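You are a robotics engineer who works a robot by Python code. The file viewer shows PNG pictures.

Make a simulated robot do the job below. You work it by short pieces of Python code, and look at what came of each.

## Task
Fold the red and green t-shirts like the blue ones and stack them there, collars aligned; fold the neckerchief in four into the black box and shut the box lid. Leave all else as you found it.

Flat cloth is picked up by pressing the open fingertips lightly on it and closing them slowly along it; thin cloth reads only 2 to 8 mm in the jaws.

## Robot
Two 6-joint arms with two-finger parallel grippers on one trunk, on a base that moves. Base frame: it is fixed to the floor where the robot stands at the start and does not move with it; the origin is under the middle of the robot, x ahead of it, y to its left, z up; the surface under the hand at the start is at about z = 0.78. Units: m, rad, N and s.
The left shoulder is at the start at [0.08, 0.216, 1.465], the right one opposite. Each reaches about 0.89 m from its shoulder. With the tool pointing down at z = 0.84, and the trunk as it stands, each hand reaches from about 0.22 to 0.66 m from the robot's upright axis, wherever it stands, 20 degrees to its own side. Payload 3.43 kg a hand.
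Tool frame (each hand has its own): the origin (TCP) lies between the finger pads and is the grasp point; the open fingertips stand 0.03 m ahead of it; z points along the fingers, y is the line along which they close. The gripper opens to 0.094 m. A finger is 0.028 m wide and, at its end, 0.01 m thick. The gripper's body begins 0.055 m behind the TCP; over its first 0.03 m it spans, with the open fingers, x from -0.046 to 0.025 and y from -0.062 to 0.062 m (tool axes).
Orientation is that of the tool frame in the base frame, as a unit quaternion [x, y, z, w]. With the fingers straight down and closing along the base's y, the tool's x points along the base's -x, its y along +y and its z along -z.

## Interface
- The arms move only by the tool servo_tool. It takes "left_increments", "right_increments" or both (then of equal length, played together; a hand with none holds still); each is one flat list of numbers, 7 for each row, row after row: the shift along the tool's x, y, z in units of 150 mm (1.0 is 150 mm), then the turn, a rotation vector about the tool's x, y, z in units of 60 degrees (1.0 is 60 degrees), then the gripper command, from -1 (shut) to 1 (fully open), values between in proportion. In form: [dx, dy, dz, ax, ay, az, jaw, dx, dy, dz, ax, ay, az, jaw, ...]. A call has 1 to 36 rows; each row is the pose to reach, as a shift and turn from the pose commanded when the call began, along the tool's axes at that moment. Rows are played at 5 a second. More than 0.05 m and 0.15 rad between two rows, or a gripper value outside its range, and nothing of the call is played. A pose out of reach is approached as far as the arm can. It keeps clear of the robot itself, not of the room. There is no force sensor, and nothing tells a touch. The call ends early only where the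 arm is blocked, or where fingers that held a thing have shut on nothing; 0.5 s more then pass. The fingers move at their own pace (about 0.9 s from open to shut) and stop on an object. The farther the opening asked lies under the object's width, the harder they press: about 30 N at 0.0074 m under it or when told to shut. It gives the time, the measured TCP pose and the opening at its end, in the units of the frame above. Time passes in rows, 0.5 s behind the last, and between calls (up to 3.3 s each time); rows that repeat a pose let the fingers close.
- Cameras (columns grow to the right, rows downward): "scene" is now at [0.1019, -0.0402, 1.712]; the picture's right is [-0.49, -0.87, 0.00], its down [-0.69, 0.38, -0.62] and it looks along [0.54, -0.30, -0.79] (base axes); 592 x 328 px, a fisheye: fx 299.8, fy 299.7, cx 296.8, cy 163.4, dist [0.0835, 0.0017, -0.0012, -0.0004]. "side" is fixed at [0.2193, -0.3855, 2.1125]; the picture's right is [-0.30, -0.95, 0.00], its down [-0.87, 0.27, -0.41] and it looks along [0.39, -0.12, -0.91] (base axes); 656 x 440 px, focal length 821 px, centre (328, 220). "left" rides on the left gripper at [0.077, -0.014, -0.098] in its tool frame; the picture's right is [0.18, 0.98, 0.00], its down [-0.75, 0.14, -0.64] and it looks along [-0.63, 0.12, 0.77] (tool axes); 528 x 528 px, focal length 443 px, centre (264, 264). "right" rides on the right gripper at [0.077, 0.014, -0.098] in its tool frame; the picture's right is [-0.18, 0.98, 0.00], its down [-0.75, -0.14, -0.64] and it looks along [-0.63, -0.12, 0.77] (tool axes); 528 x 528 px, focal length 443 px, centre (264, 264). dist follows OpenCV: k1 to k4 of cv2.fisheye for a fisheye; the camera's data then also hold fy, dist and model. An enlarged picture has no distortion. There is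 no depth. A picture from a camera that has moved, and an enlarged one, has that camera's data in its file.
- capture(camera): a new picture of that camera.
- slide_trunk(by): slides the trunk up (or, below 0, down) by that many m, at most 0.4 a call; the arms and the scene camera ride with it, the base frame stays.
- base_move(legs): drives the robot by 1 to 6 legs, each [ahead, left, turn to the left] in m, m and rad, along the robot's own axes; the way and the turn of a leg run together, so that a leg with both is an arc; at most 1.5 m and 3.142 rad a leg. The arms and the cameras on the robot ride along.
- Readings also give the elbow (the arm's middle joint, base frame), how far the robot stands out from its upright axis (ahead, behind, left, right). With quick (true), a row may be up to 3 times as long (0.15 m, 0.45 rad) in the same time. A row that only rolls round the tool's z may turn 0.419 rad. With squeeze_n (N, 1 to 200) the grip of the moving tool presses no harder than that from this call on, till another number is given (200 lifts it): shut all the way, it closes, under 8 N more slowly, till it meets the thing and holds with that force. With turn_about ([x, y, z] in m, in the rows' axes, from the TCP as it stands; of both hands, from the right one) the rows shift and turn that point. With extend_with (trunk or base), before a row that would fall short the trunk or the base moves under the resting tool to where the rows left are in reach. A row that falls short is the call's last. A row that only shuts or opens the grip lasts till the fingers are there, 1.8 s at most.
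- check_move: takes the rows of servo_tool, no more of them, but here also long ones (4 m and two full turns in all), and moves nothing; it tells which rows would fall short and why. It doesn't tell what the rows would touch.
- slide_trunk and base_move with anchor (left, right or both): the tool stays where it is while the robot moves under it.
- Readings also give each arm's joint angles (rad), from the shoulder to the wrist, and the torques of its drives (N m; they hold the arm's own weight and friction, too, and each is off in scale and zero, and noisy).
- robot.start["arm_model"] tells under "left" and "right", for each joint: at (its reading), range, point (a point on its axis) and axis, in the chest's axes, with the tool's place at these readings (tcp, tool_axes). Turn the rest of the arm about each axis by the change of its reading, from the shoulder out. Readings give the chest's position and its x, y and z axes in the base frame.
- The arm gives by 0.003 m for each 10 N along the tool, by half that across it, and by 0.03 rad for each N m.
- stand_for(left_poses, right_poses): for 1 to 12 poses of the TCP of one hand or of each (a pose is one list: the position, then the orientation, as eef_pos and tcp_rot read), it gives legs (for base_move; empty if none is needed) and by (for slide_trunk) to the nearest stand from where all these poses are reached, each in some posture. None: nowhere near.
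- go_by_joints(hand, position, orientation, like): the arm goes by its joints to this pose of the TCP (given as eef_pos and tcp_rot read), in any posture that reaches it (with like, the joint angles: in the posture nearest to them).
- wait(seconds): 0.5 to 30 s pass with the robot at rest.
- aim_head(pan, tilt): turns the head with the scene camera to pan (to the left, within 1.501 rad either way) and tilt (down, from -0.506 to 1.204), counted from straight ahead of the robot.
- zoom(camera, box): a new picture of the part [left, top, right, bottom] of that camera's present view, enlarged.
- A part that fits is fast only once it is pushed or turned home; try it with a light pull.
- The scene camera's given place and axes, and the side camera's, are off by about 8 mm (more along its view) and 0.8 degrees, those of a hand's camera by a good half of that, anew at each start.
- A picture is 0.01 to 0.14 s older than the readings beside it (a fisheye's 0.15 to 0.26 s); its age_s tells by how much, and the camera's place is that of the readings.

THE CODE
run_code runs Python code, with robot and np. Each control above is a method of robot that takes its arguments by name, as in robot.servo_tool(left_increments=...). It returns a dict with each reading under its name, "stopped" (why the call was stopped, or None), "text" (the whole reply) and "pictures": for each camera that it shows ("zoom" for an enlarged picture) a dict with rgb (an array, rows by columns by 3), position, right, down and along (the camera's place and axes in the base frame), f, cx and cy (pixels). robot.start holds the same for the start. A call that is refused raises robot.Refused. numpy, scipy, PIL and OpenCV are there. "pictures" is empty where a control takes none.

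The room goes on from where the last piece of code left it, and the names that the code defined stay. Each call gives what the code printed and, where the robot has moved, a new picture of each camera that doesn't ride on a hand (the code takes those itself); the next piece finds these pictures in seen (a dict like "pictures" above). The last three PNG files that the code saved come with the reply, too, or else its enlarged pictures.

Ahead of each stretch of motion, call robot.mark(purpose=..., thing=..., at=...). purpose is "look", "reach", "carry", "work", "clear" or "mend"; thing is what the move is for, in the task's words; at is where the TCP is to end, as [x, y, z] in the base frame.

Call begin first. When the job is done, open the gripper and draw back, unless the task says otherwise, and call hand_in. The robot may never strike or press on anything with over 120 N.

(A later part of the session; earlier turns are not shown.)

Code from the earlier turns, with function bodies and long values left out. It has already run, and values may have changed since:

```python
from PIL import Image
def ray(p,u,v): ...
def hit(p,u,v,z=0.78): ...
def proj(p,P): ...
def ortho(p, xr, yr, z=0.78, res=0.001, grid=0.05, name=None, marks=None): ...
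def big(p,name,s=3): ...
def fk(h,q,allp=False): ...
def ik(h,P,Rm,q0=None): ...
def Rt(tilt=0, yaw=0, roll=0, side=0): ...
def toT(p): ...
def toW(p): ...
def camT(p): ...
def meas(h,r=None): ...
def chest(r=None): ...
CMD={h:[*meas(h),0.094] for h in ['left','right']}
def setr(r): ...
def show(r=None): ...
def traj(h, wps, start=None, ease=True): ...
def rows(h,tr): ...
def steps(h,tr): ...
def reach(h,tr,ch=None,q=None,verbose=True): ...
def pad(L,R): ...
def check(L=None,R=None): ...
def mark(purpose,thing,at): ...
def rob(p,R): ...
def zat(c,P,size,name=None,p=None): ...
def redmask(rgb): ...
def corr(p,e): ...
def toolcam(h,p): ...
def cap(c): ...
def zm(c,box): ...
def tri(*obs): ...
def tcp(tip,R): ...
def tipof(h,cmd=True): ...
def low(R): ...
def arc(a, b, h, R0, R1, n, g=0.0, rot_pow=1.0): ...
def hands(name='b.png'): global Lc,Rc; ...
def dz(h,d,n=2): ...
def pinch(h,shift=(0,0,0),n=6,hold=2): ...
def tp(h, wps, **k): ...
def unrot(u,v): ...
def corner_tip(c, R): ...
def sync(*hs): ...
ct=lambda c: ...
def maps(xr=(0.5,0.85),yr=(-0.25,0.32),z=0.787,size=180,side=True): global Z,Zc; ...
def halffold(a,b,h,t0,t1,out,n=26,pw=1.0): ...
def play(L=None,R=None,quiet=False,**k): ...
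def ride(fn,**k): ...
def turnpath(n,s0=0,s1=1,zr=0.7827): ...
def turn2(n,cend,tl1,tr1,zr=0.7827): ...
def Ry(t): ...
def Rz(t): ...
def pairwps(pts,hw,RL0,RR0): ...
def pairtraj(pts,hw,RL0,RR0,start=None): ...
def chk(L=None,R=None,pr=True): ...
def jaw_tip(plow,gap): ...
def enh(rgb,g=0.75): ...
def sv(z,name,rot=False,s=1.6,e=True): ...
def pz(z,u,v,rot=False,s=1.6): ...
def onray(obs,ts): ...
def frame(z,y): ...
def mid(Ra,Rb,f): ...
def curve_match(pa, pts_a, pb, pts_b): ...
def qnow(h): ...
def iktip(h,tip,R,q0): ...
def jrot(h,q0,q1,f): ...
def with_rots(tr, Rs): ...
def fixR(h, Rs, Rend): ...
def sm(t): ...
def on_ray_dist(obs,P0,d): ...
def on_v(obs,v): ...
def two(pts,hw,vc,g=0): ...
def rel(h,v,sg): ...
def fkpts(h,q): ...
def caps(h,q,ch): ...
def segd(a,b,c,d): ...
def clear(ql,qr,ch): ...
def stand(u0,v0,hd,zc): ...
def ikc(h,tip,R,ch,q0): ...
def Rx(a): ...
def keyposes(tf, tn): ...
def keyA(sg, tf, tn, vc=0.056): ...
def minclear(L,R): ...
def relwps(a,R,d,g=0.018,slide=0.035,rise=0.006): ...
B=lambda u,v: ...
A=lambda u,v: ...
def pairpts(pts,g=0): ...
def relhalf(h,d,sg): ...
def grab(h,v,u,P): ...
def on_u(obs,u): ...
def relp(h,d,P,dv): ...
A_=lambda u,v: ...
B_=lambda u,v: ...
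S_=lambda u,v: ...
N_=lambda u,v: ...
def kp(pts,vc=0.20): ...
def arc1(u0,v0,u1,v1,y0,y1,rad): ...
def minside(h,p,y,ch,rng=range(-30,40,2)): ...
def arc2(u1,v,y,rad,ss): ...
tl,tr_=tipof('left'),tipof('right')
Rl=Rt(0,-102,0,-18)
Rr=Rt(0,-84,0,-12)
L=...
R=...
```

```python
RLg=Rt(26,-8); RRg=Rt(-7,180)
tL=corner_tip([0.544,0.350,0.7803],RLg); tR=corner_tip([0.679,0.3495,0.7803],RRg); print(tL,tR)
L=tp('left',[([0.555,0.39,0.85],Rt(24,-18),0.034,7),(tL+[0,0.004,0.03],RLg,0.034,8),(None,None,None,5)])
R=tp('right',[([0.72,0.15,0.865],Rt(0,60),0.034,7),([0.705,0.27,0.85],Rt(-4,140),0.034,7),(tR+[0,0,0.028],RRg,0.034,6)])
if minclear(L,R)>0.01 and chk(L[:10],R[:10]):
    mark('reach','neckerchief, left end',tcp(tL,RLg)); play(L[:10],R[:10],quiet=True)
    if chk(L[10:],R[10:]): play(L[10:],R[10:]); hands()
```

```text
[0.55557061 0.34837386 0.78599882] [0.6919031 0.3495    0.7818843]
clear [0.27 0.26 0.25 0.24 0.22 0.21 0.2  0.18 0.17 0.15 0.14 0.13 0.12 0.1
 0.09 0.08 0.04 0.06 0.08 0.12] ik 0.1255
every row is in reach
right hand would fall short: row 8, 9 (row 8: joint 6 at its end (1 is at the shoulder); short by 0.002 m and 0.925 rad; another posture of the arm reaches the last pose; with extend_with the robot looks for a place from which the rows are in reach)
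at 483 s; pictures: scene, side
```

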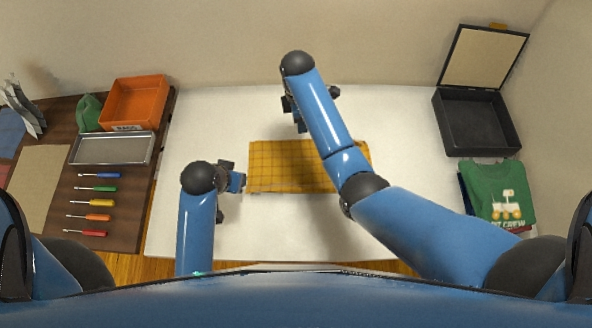

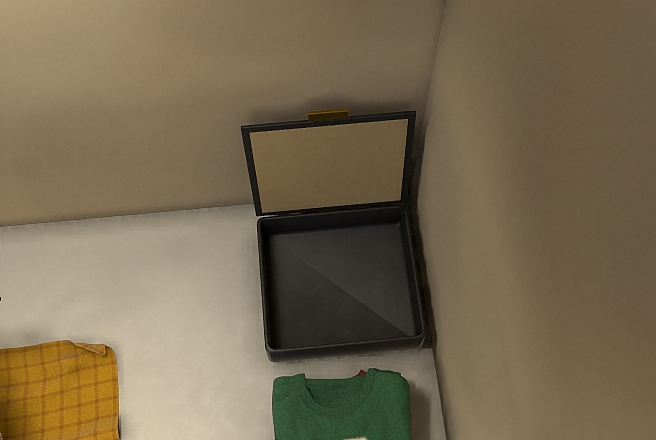

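```python
show(); print(qnow('right'))
L=tp('left',[(tL+[0,0.004,0.03],RLg,0.034,5)])
R=tp('right',[([0.70,0.30,0.84],Rt(-5,152),0.034,5),(tR+[0,0,0.028],RRg,0.034,4)])
if minclear(L,R)>0.01 and chk(L,R):
    play(L,R); hands()
```

```text
left at [0.542  0.3768 0.8646] off cmd [-0.8  1.2  0.6] rot err [-0.2  0.3 -0.1] gap 0.0338 tq [3.43, 4.59, -0.42, 7.54, 0.28, 0.18, 0.2]
right at [0.7115 0.2014 0.8925] off cmd [-1.9  0.6  1. ] rot err [ 0.1 -0.   0.7] gap 0.035 tq [-0.12, 17.12, 0.04, 7.75, 0.09, -0.05, 0.06]
stopped None | chest [0.131 0.201 1.333] clock 483.0
[-0.421  0.574  0.     1.264 -0.037 -1.833 -1.379]
clear [0.15 0.13 0.12 0.1  0.08 0.07 0.06 0.05 0.05] ik 0.0
every row is in reach
left at [0.5423 0.355  0.8442] off cmd [-0.2  0.8  1.2] rot err [-0.4  0.2 -0.1] gap 0.0338 tq [2.41, 3.31, 0.32, 7.56, -0.01, 0.3, 0.23]
right at [0.6859 0.3492 0.8409] off cmd [-2.4 -0.3  1.2] rot err [ 0.2 -0.1  0.4] gap 0.035 tq [-0.77, 19.92, 0.01, 7.4, 0.04, 0.19, 0.06]
stopped None | chest [0.131 0.2   1.333] clock 486.6
at 487 s; pictures: scene, side, b.png
```

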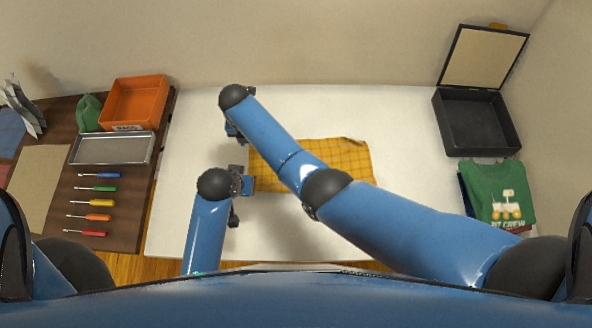

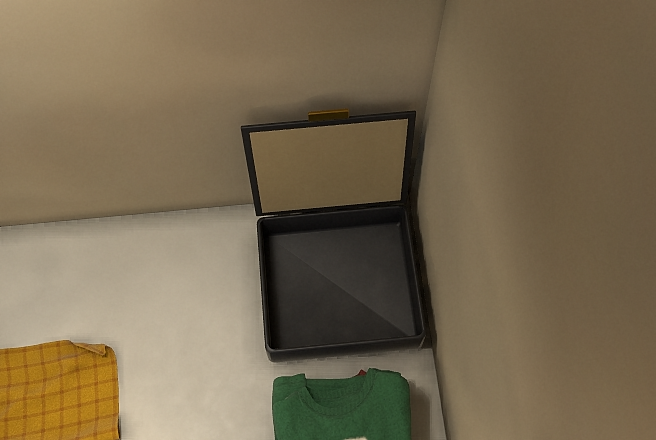

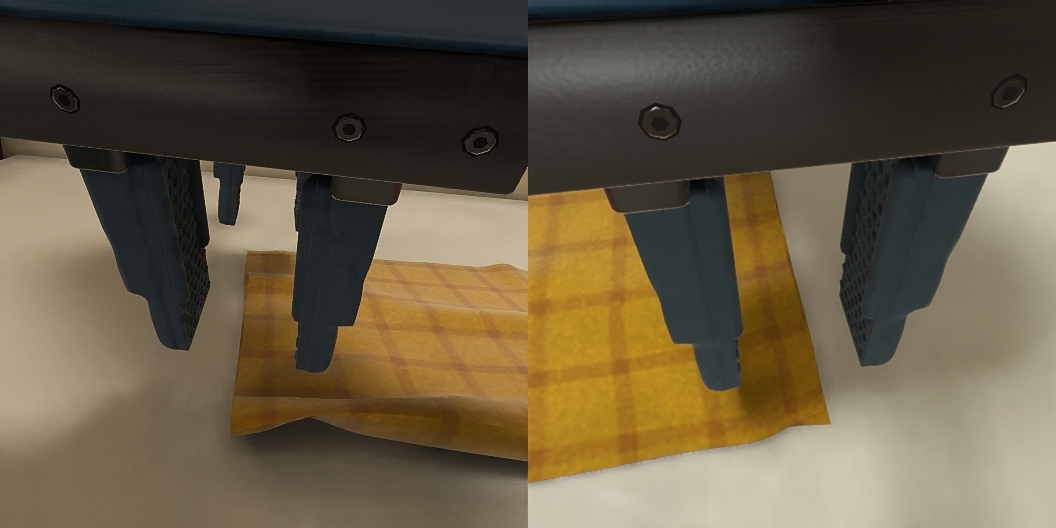

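```python
print('R',[hit(*pz(Rc,a-528,b,True,1),0.783).round(4).tolist() for a,b in [(830,423),(815,365),(798,295),(780,430)]])
print('L',[hit(*pz(Lc,a,b,True,1),0.788).round(4).tolist() for a,b in [(232,435),(234,390),(240,340),(245,290)]])
zr=zm('right',[180,60,330,210]); sv(zr,'a.png',True); zl=zm('left',[200,60,350,210]); sv(zl,'c.png',True)
```

```text
R [[0.7109, 0.358, 0.783], [0.6893, 0.3571, 0.783], [0.6586, 0.3563, 0.783], [0.7103, 0.3403, 0.783]]
L [[0.5345, 0.3556, 0.788], [0.5565, 0.3568, 0.788], [0.5896, 0.357, 0.788], [0.6371, 0.3577, 0.788]]
at 487 s; pictures: a.png, c.png
```

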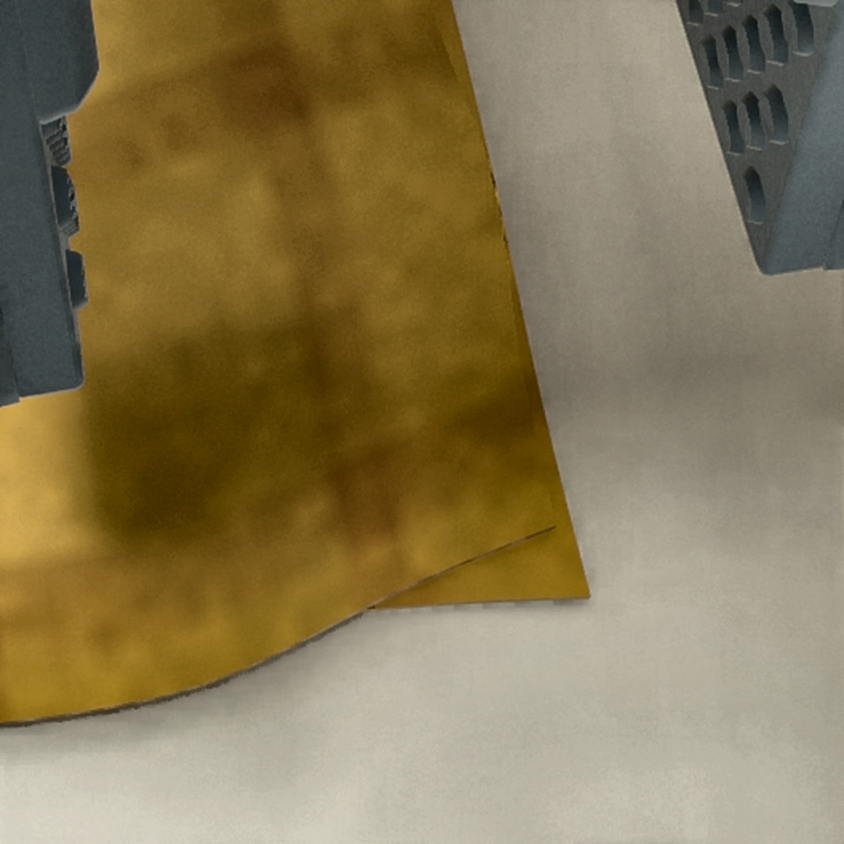

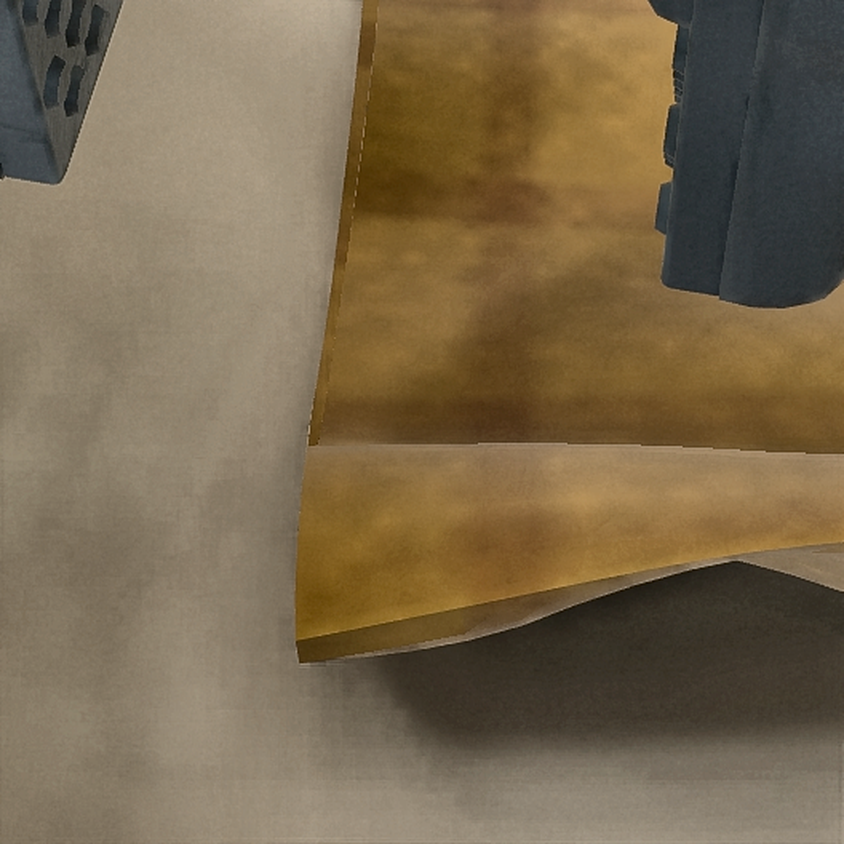

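```python
tL=corner_tip([0.545,0.3475,0.7798],RLg); tR=corner_tip([0.680,0.3475,0.7798],RRg)
def pin(h,t,Rr): return tp(h,[(t,Rr,0.034,4),(None,None,0.034,1),(t+[0,-0.003,0.0004],Rr,0,7),(None,None,0,2),(t+[0,-0.008,0.03],Rr,0,3)])
L=pin('left',tL,RLg); R=pin('right',tR,RRg)
if minclear(L,R)>0.01 and chk(L,R):
    mark('reach','neckerchief, left end',tcp(tL,RLg)); play(L,R); hands()
    zr=zm('right',[140,20,400,280]); sv(zr,'a.png',True); zl=zm('left',[130,20,390,280]); sv(zl,'c.png',True)
```

```text
clear [0.05 0.05 0.05 0.05 0.05 0.05 0.05 0.05 0.05 0.05 0.05 0.05 0.05 0.05
 0.05 0.04 0.04] ik 0.0
every row is in reach
left at [0.5434 0.3403 0.8431] off cmd [-0.2  0.6  0.6] rot err [-0.3  0.3 -0.3] gap 0.0018 tq [3.78, 4.29, -0.02, 7.16, 0.13, 0.22, 0.23]
right at [0.6864 0.3399 0.8424] off cmd [-2.9  0.4  1.2] rot err [ 0.3 -0.1  0.3] gap 0.002 tq [-0.91, 19.58, -0.14, 7.42, -0.06, 0.22, 0.04]
stopped None | chest [0.131 0.201 1.333] clock 492.5
at 492 s; pictures: scene, side, b.png, a.png, c.png
```

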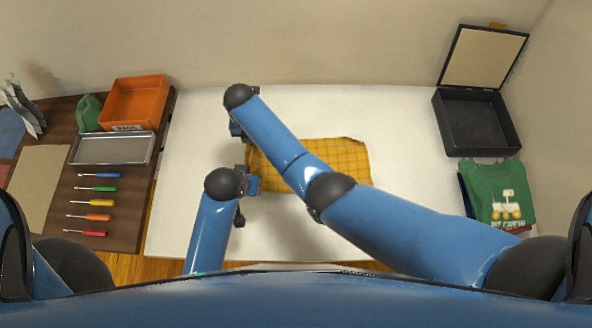

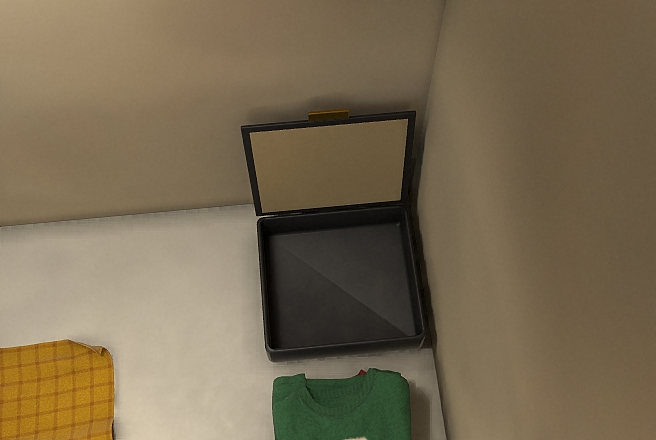

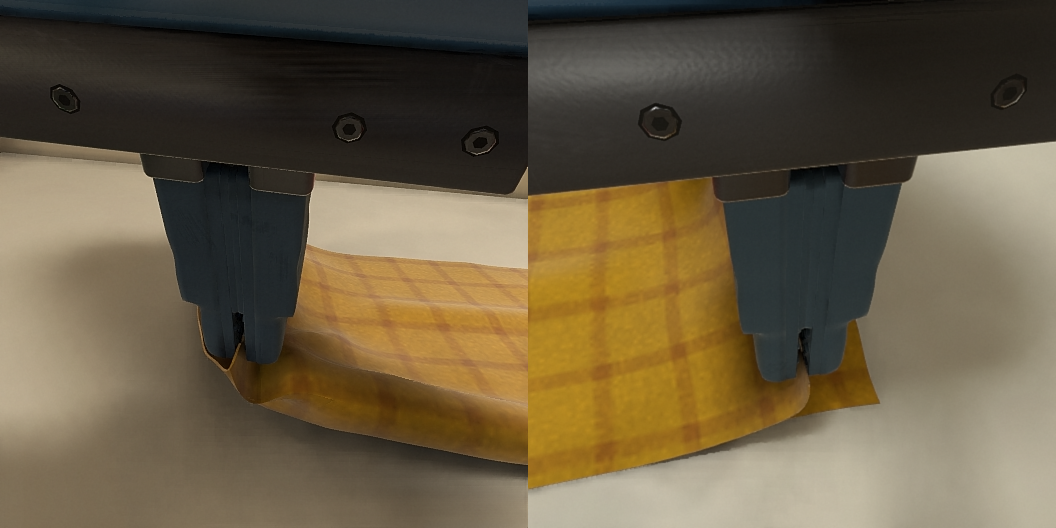

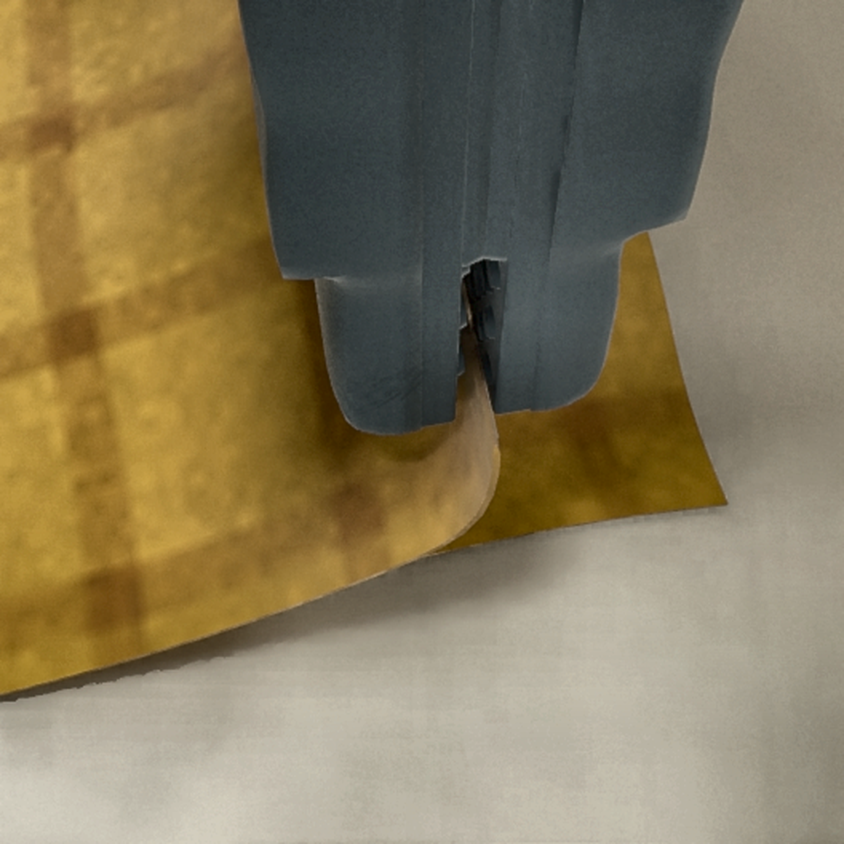

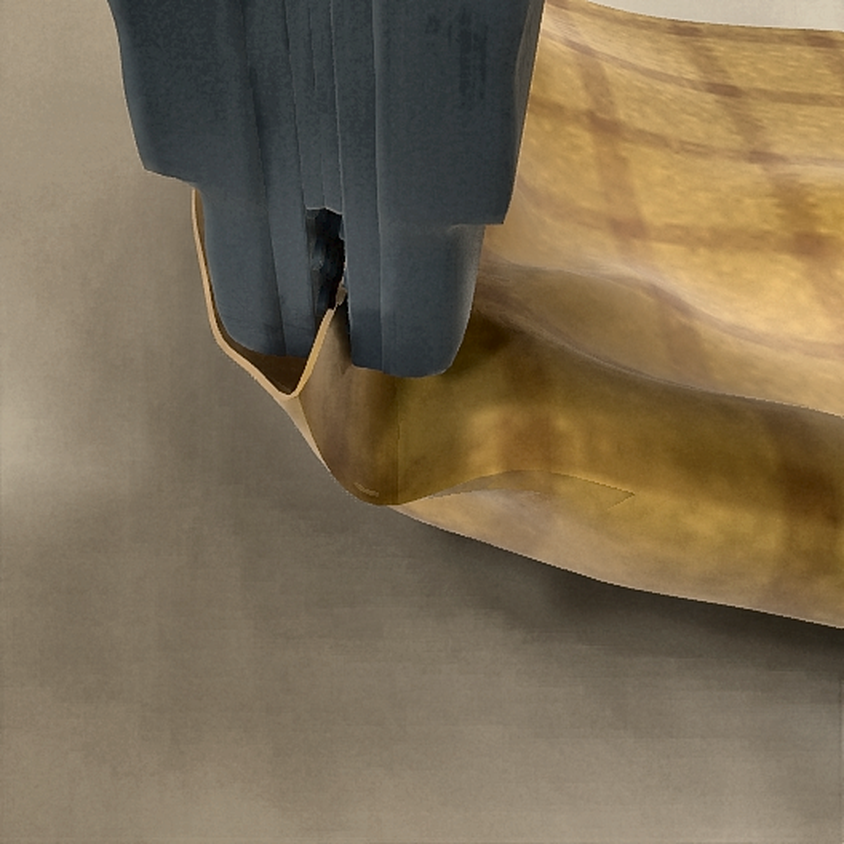

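```python
print(hit(*pz(zr,727,503,True),0.782).round(4), hit(*pz(zr,650,232,True),0.782).round(4))
tl,tr_=tipof('left'),tipof('right')
L=tp('left',[([tl[0],0.348,0.792],RLg,0,4)])
R=tp('right',[([tr_[0],0.347,0.79],RRg,0,4),([tr_[0],0.358,0.789],RRg,0.026,3),([tr_[0],0.374,0.792],RRg,0.034,3),([tr_[0],0.362,0.815],RRg,0.036,4)])
if minclear(L,R)>0.01 and chk(L,R):
    mark('mend','neckerchief, far corner',R[-1][0]); play(L,R); hands()
    zr=zm('right',[140,20,400,280]); sv(zr,'a.png',True)
```

```text
[0.707  0.3686 0.782 ] [0.6728 0.3685 0.782 ]
clear [0.04 0.05 0.05 0.05 0.05 0.05 0.05 0.04 0.04 0.04 0.04 0.04 0.05 0.05] ik 0.0
every row is in reach
left at [0.5433 0.3503 0.8195] off cmd [-0.2  0.5  0.5] rot err [-0.3  0.3 -0.3] gap 0.0018 tq [2.33, 3.41, 0.1, 7.52, 0.09, 0.3, 0.17]
right at [0.6865 0.3626 0.8458] off cmd [-2.8  0.6  1. ] rot err [ 0.2 -0.   0.4] gap 0.037 tq [-0.49, 20.25, -0.16, 7.41, -0.03, 0.16, 0.0]
stopped None | chest [0.131 0.201 1.333] clock 495.9
at 496 s; pictures: scene, side, b.png, a.png
```

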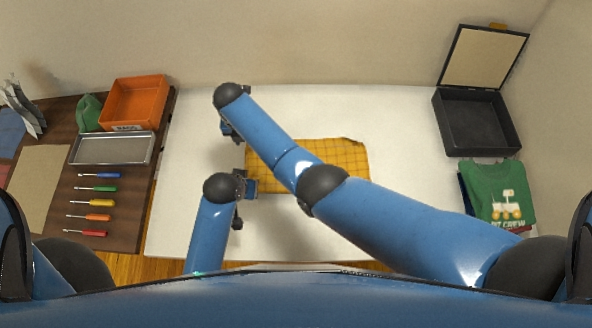

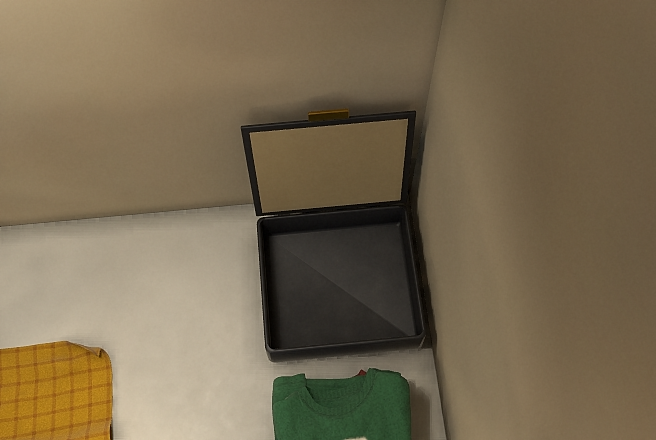

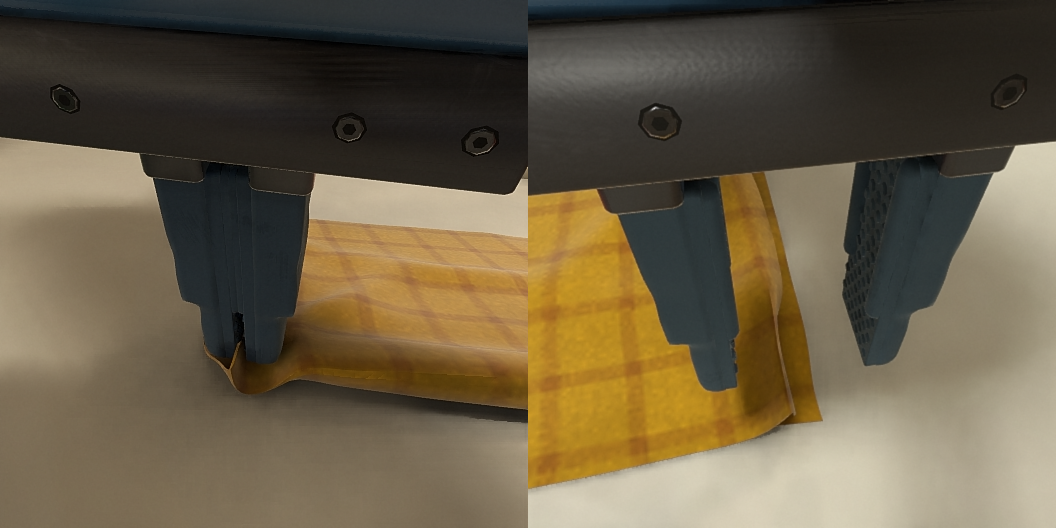

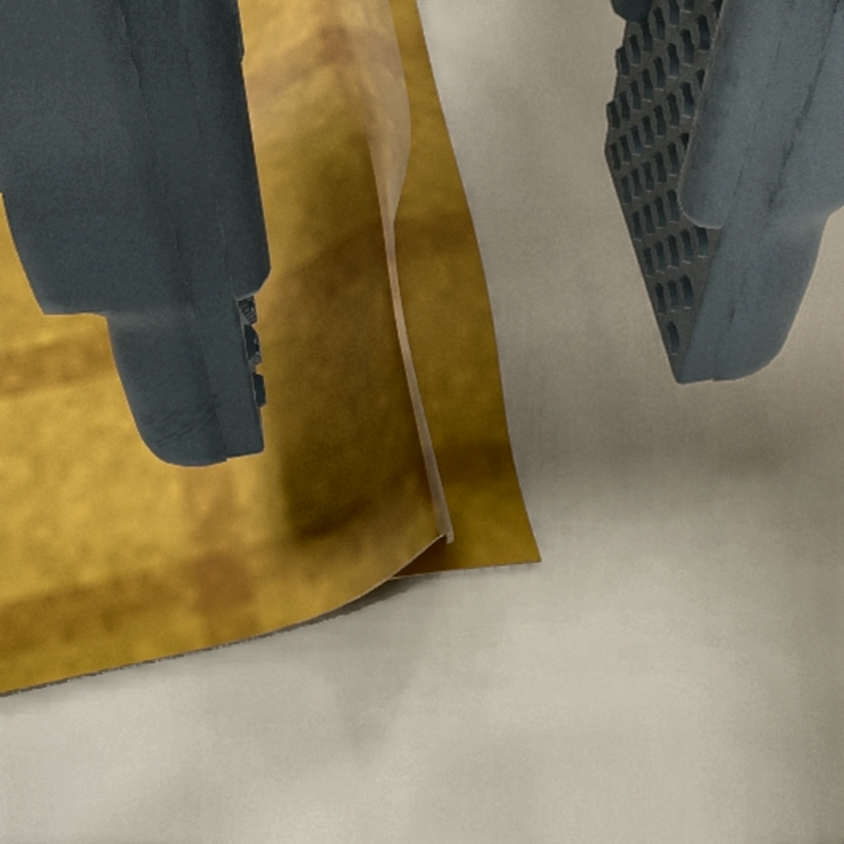

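```python
show()
hands()
```

```text
left at [0.5433 0.3503 0.8195] off cmd [-0.2  0.5  0.5] rot err [-0.3  0.3 -0.3] gap 0.0018 tq [2.33, 3.41, 0.1, 7.52, 0.09, 0.3, 0.17]
right at [0.6865 0.3626 0.8458] off cmd [-2.8  0.6  1. ] rot err [ 0.2 -0.   0.4] gap 0.037 tq [-0.49, 20.25, -0.16, 7.41, -0.03, 0.16, 0.0]
stopped None | chest [0.131 0.201 1.333] clock 495.9
at 496 s; pictures: b.png
```

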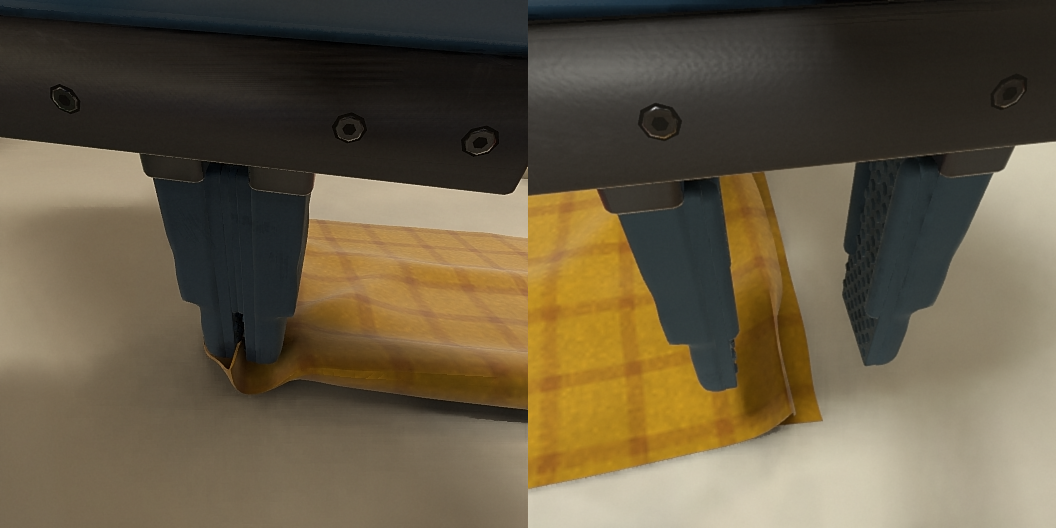

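```python
S=cap('scene'); D=cap('side')
Image.fromarray(S['rgb']).resize((1184,656),Image.LANCZOS).save('a.png')
Image.fromarray(D['rgb']).resize((1312,880),Image.LANCZOS).save('c.png')
sv(Rc,'b.png',True,2.0)
print(CMD['right'][0],CMD['right'][2],tipof('right'),tipof('left'))
print(np.round(qnow('left'),2),np.round(qnow('right'),2))
am=robot.start['arm_model']
print([ (np.round(j['range'],2)) for j in am['right']['joints']] if 'joints' in am['right'] else am['right'])
```

```text
[0.68924738 0.36200111 0.8447778 ] 0.036 [0.6929031 0.362     0.815    ] [0.55657061 0.348      0.792     ]
[-0.21 -0.29  0.    2.07 -0.02 -1.33  0.07] [-0.7   0.73  0.    0.83 -0.08 -1.47 -2.45]
{'at': [0.8039, 0.16441, 0.0, 1.81375, -0.00017, -1.97851, -0.8039], 'range': [[-1.8675, 1.8675], [-1.15192, 2.16421], [0.0, 0.0], [0.03491, 2.56563], [-2.86234, 2.86234], [-2.00713, 2.00713], [-3.00197, 3.00197]], 'point': [[0.0796, -0.2154, 0.1021], [0.0797, -0.2154, 0.0003], [0.092, -0.2282, -0.107], [0.1462, -0.2845, -0.3512], [0.2211, -0.3622, -0.3449], [0.3587, -0.505, -0.2593], [0.3587, -0.505, -0.3293]], 'axis': [[0.0002, -0.0001, -1.0], [-0.72, -0.6939, -0.0001], [0.0, 0.0, 0.0], [-0.72, -0.6939, -0.0001], [0.6371, -0.6611, 0.3963], [-0.7201, -0.6939, 0.0001], [-0.0001, 0.0, -1.0]], 'slides': [False, False, False, False, False, False, False], 'tcp': [0.3587, -0.505, -0.4643], 'tool_axes': [[-1.0, 0.0, 0.0001], [0.0, 1.0, 0.0], [-0.0001, 0.0, -1.0]]}
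at 496 s; pictures: a.png, c.png, b.png
```

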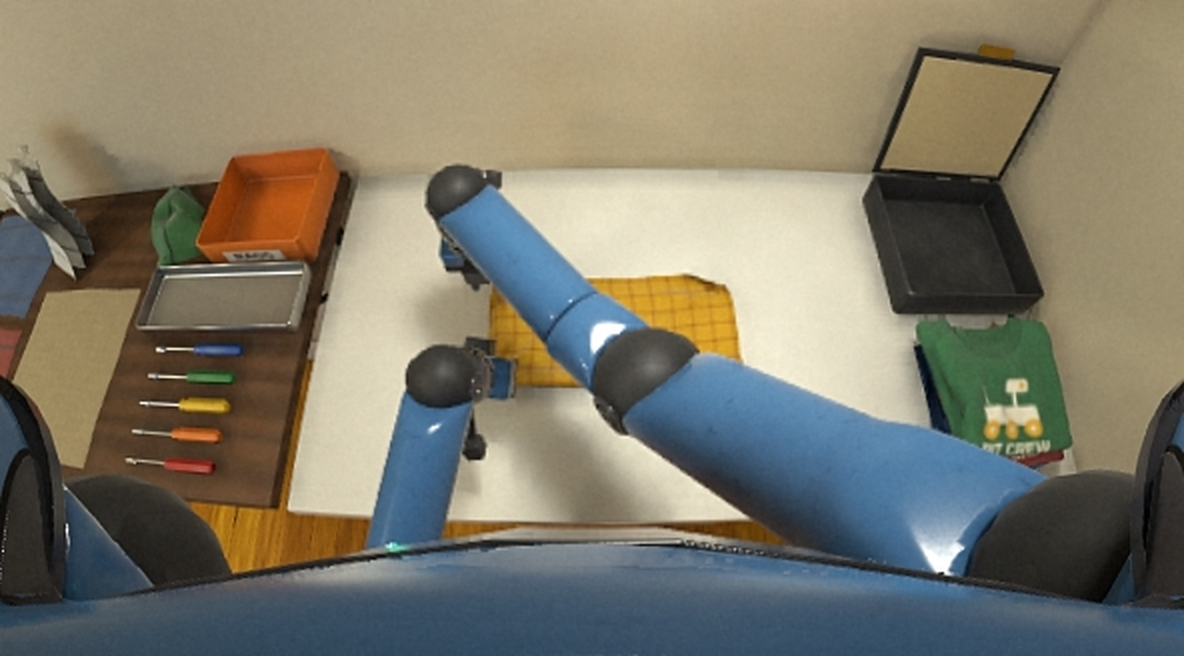

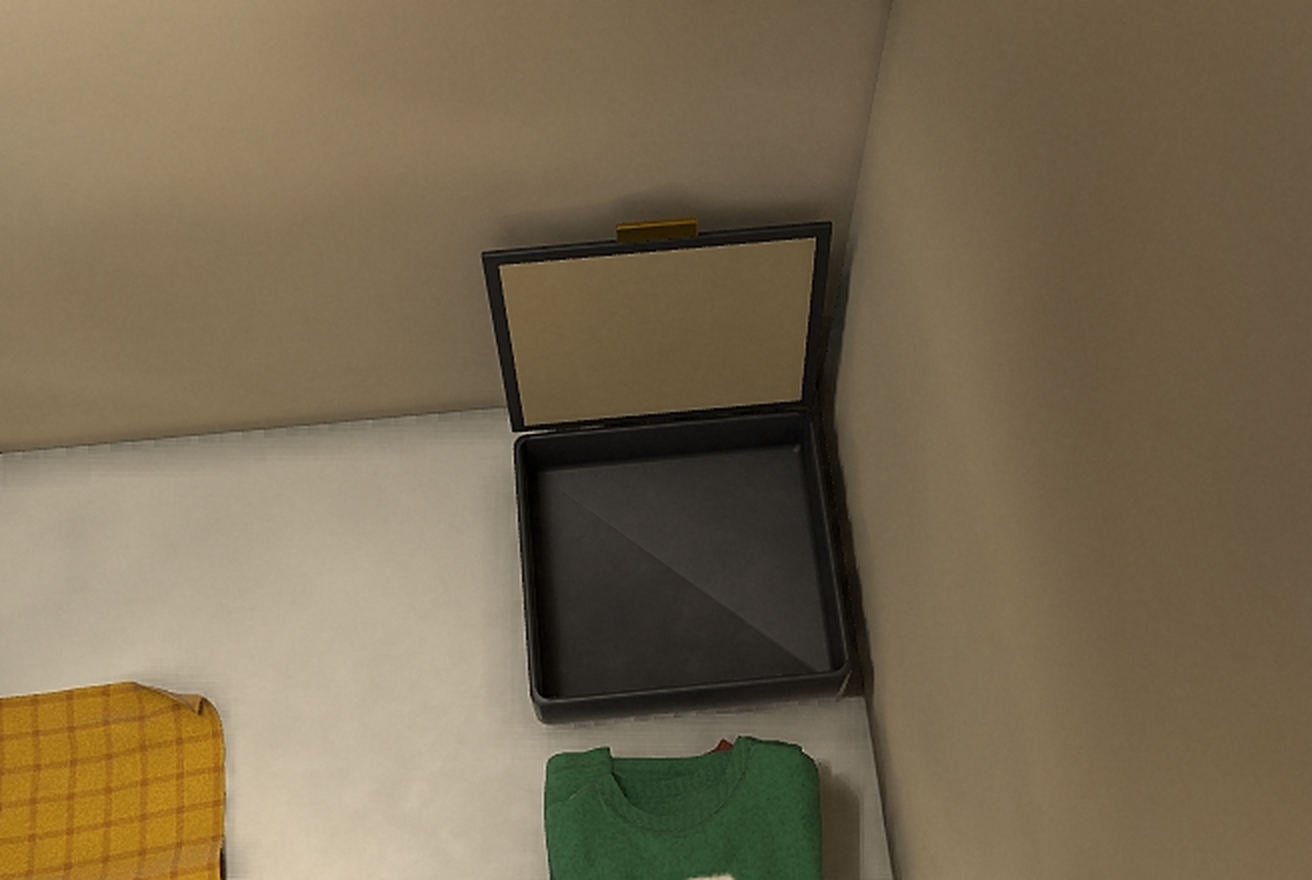

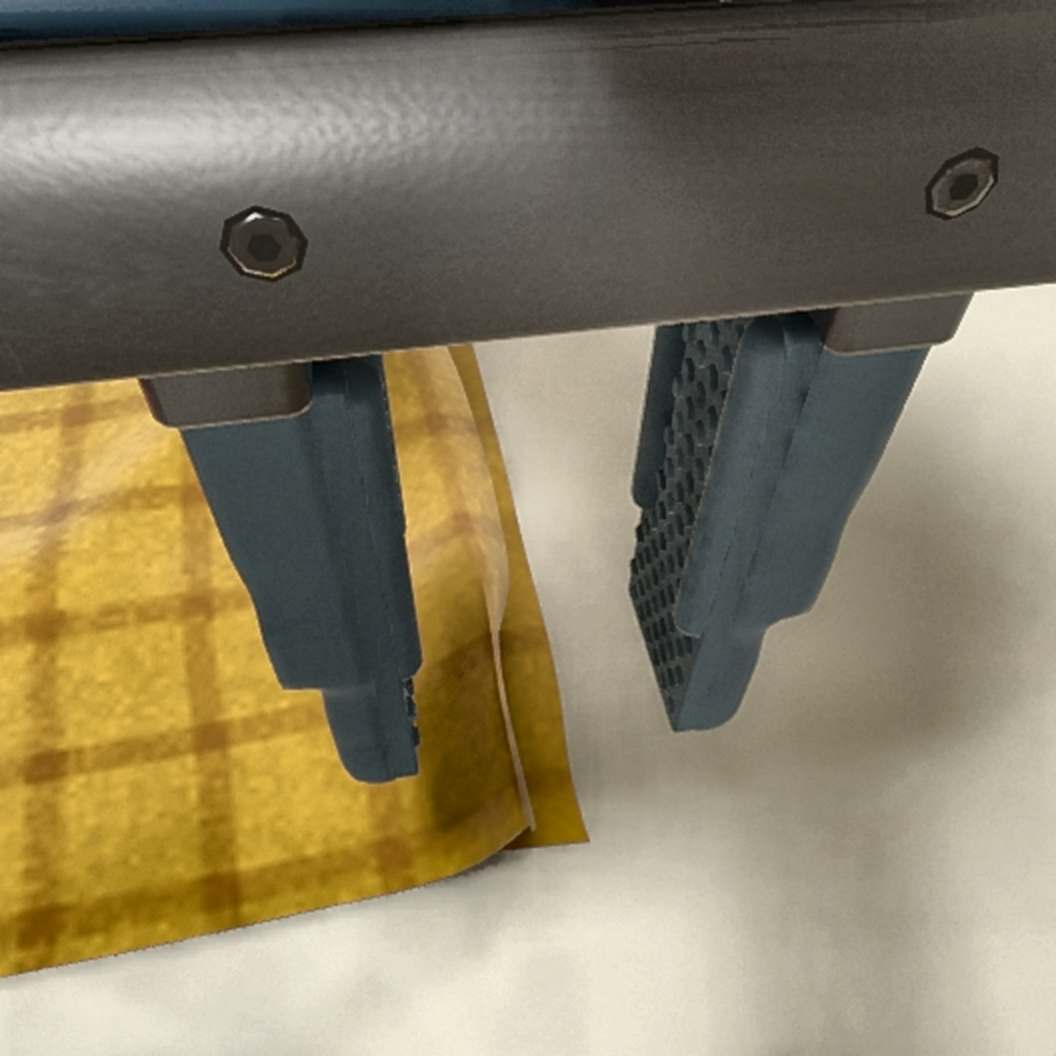

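```python
RRg=Rt(-7,180)
c0=np.array([0.680,0.3405,0.778])
a=corner_tip(c0,RRg); print(a)
mark('reach','neckerchief',tcp(a,RRg))
R=tp('right',[(a+[0,0,0.012],RRg,0.035,3),(a,RRg,0.035,3)])
if chk(None,R):
    play(None,R); hands(); sv(Rc,'c.png',True,2.0)
```

```text
[0.6929031 0.3405    0.7795843]
every row is in reach
left at [0.5431 0.3501 0.8196] off cmd [-0.5  0.3  0.6] rot err [-0.3  0.3 -0.3] gap 0.0018 tq [2.78, 3.67, -0.4, 7.61, 0.13, 0.27, 0.25]
right at [0.6869 0.3407 0.8127] off cmd [-2.3  0.2  3.3] rot err [-0.2 -0.1  0.4] gap 0.0325 tq [-1.49, 15.96, -0.01, 5.94, 0.21, -0.07, 0.06]
stopped None | chest [0.13  0.2   1.333] clock 498.1
at 498 s; pictures: scene, side, b.png, c.png
```

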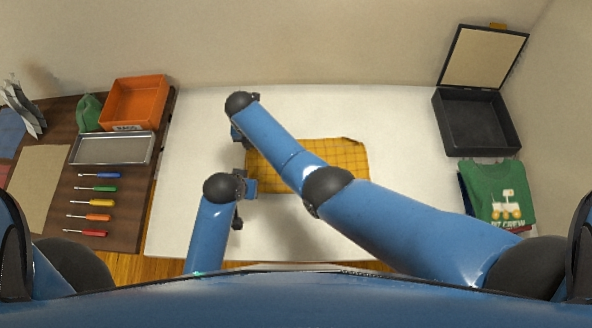

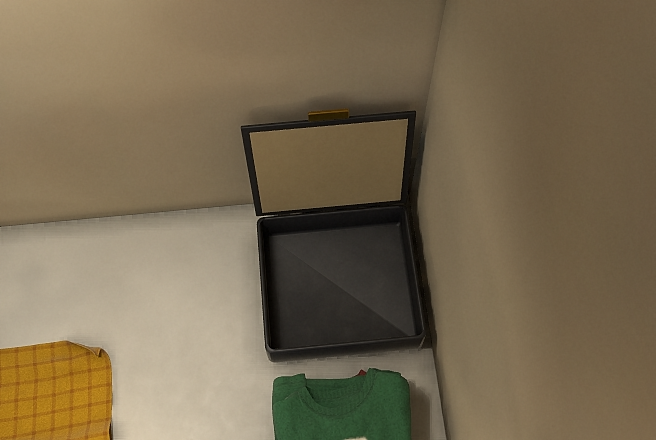

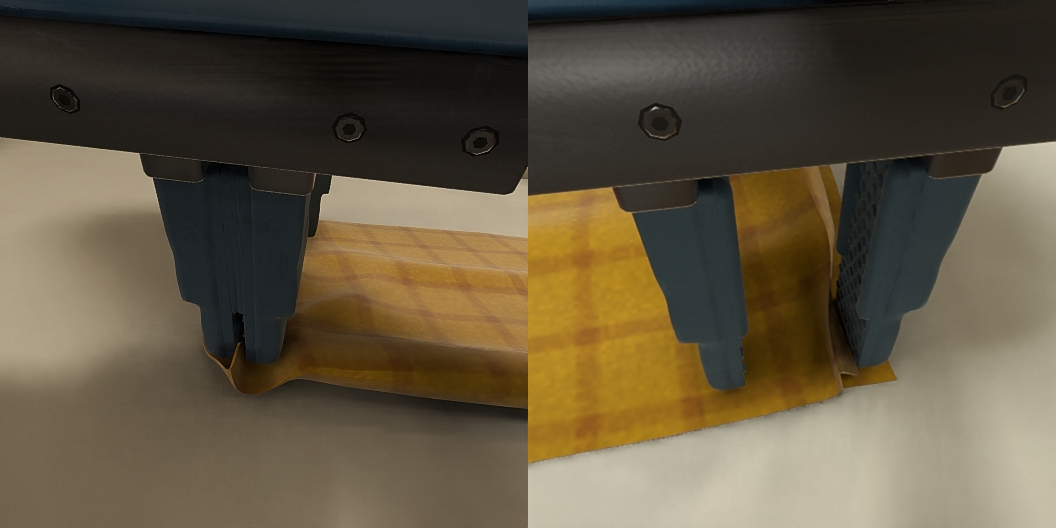

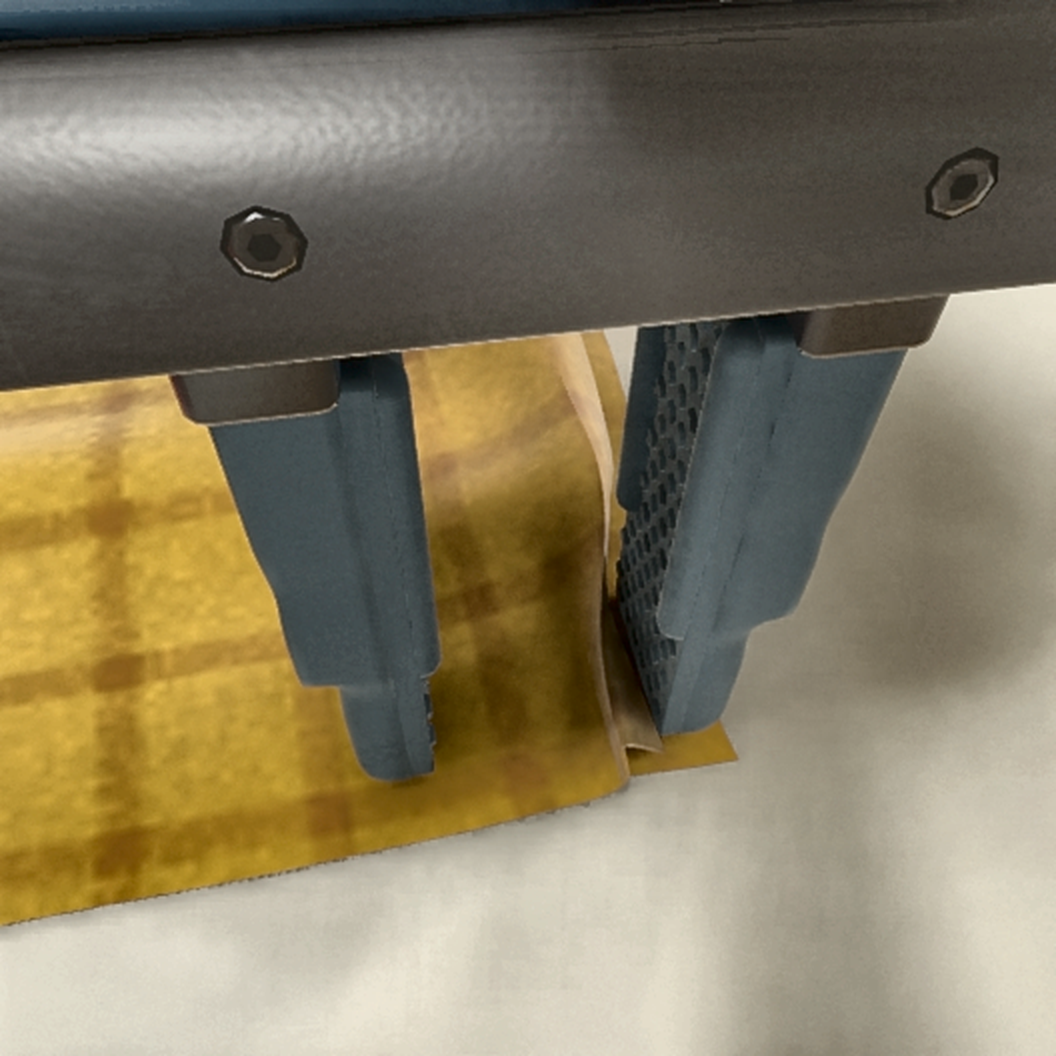

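```python
R=tp('right',[(a,RRg,0.0,7),(a,RRg,0.0,2),(a+[0,0,0.022],RRg,0,3)])
play(None,R); hands(); sv(Rc,'c.png',True,2.0)
```

```text
left at [0.5433 0.3502 0.8197] off cmd [-0.2  0.4  0.7] rot err [-0.3  0.3 -0.3] gap 0.0018 tq [2.63, 3.68, -0.39, 7.55, 0.09, 0.3, 0.26]
right at [0.6863 0.341  0.8327] off cmd [-3.   0.5  1.3] rot err [ 0.1 -0.2  0.4] gap 0.0083 tq [-0.3, 19.58, -0.16, 7.56, -0.07, 0.15, 0.0]
stopped None | chest [0.131 0.2   1.333] clock 506.8
at 507 s; pictures: scene, side, b.png, c.png
```

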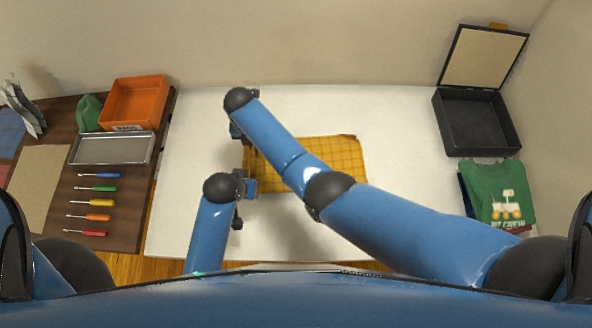

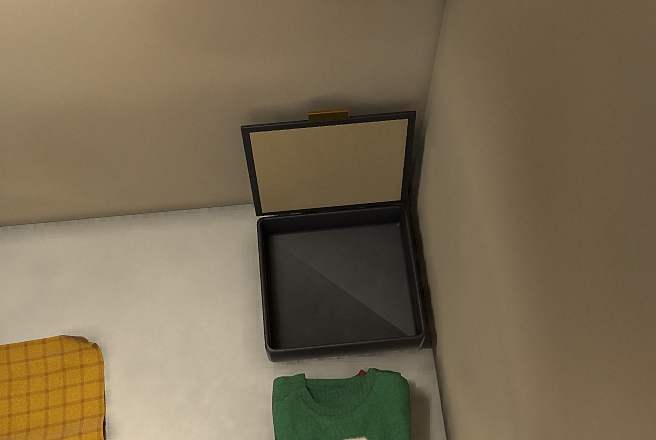

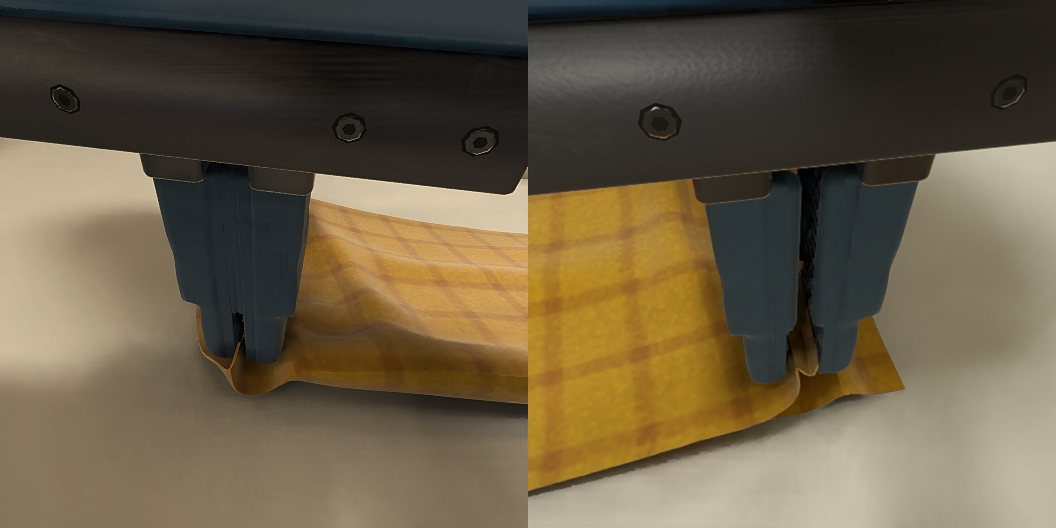

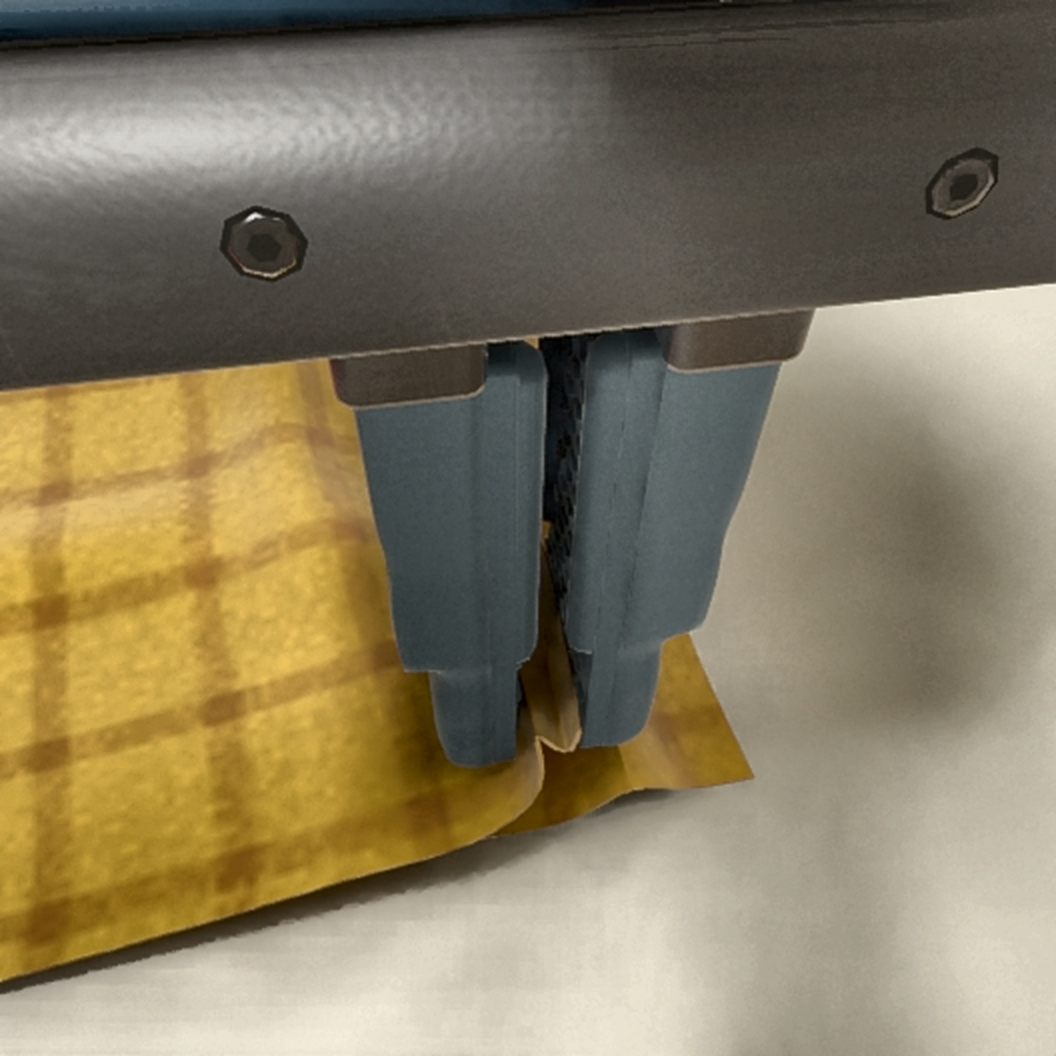

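```python
print(hit(*pz(Rc,753,778,True,2.0),0.781) if False else '')
import inspect
z=zm('right',[120,90,300,270]); sv(z,'a.png',True,1.8)
print(z['rgb'].shape)
z2=zat('scene',[0.66,0.35,0.79],70); sv(z2,'b.png',False,1.6)
z3=zm('left',[120,110,360,350]); sv(z3,'c.png',True,1.8)
```

```text
(528, 528, 3)
at 507 s; pictures: a.png, b.png, c.png
```

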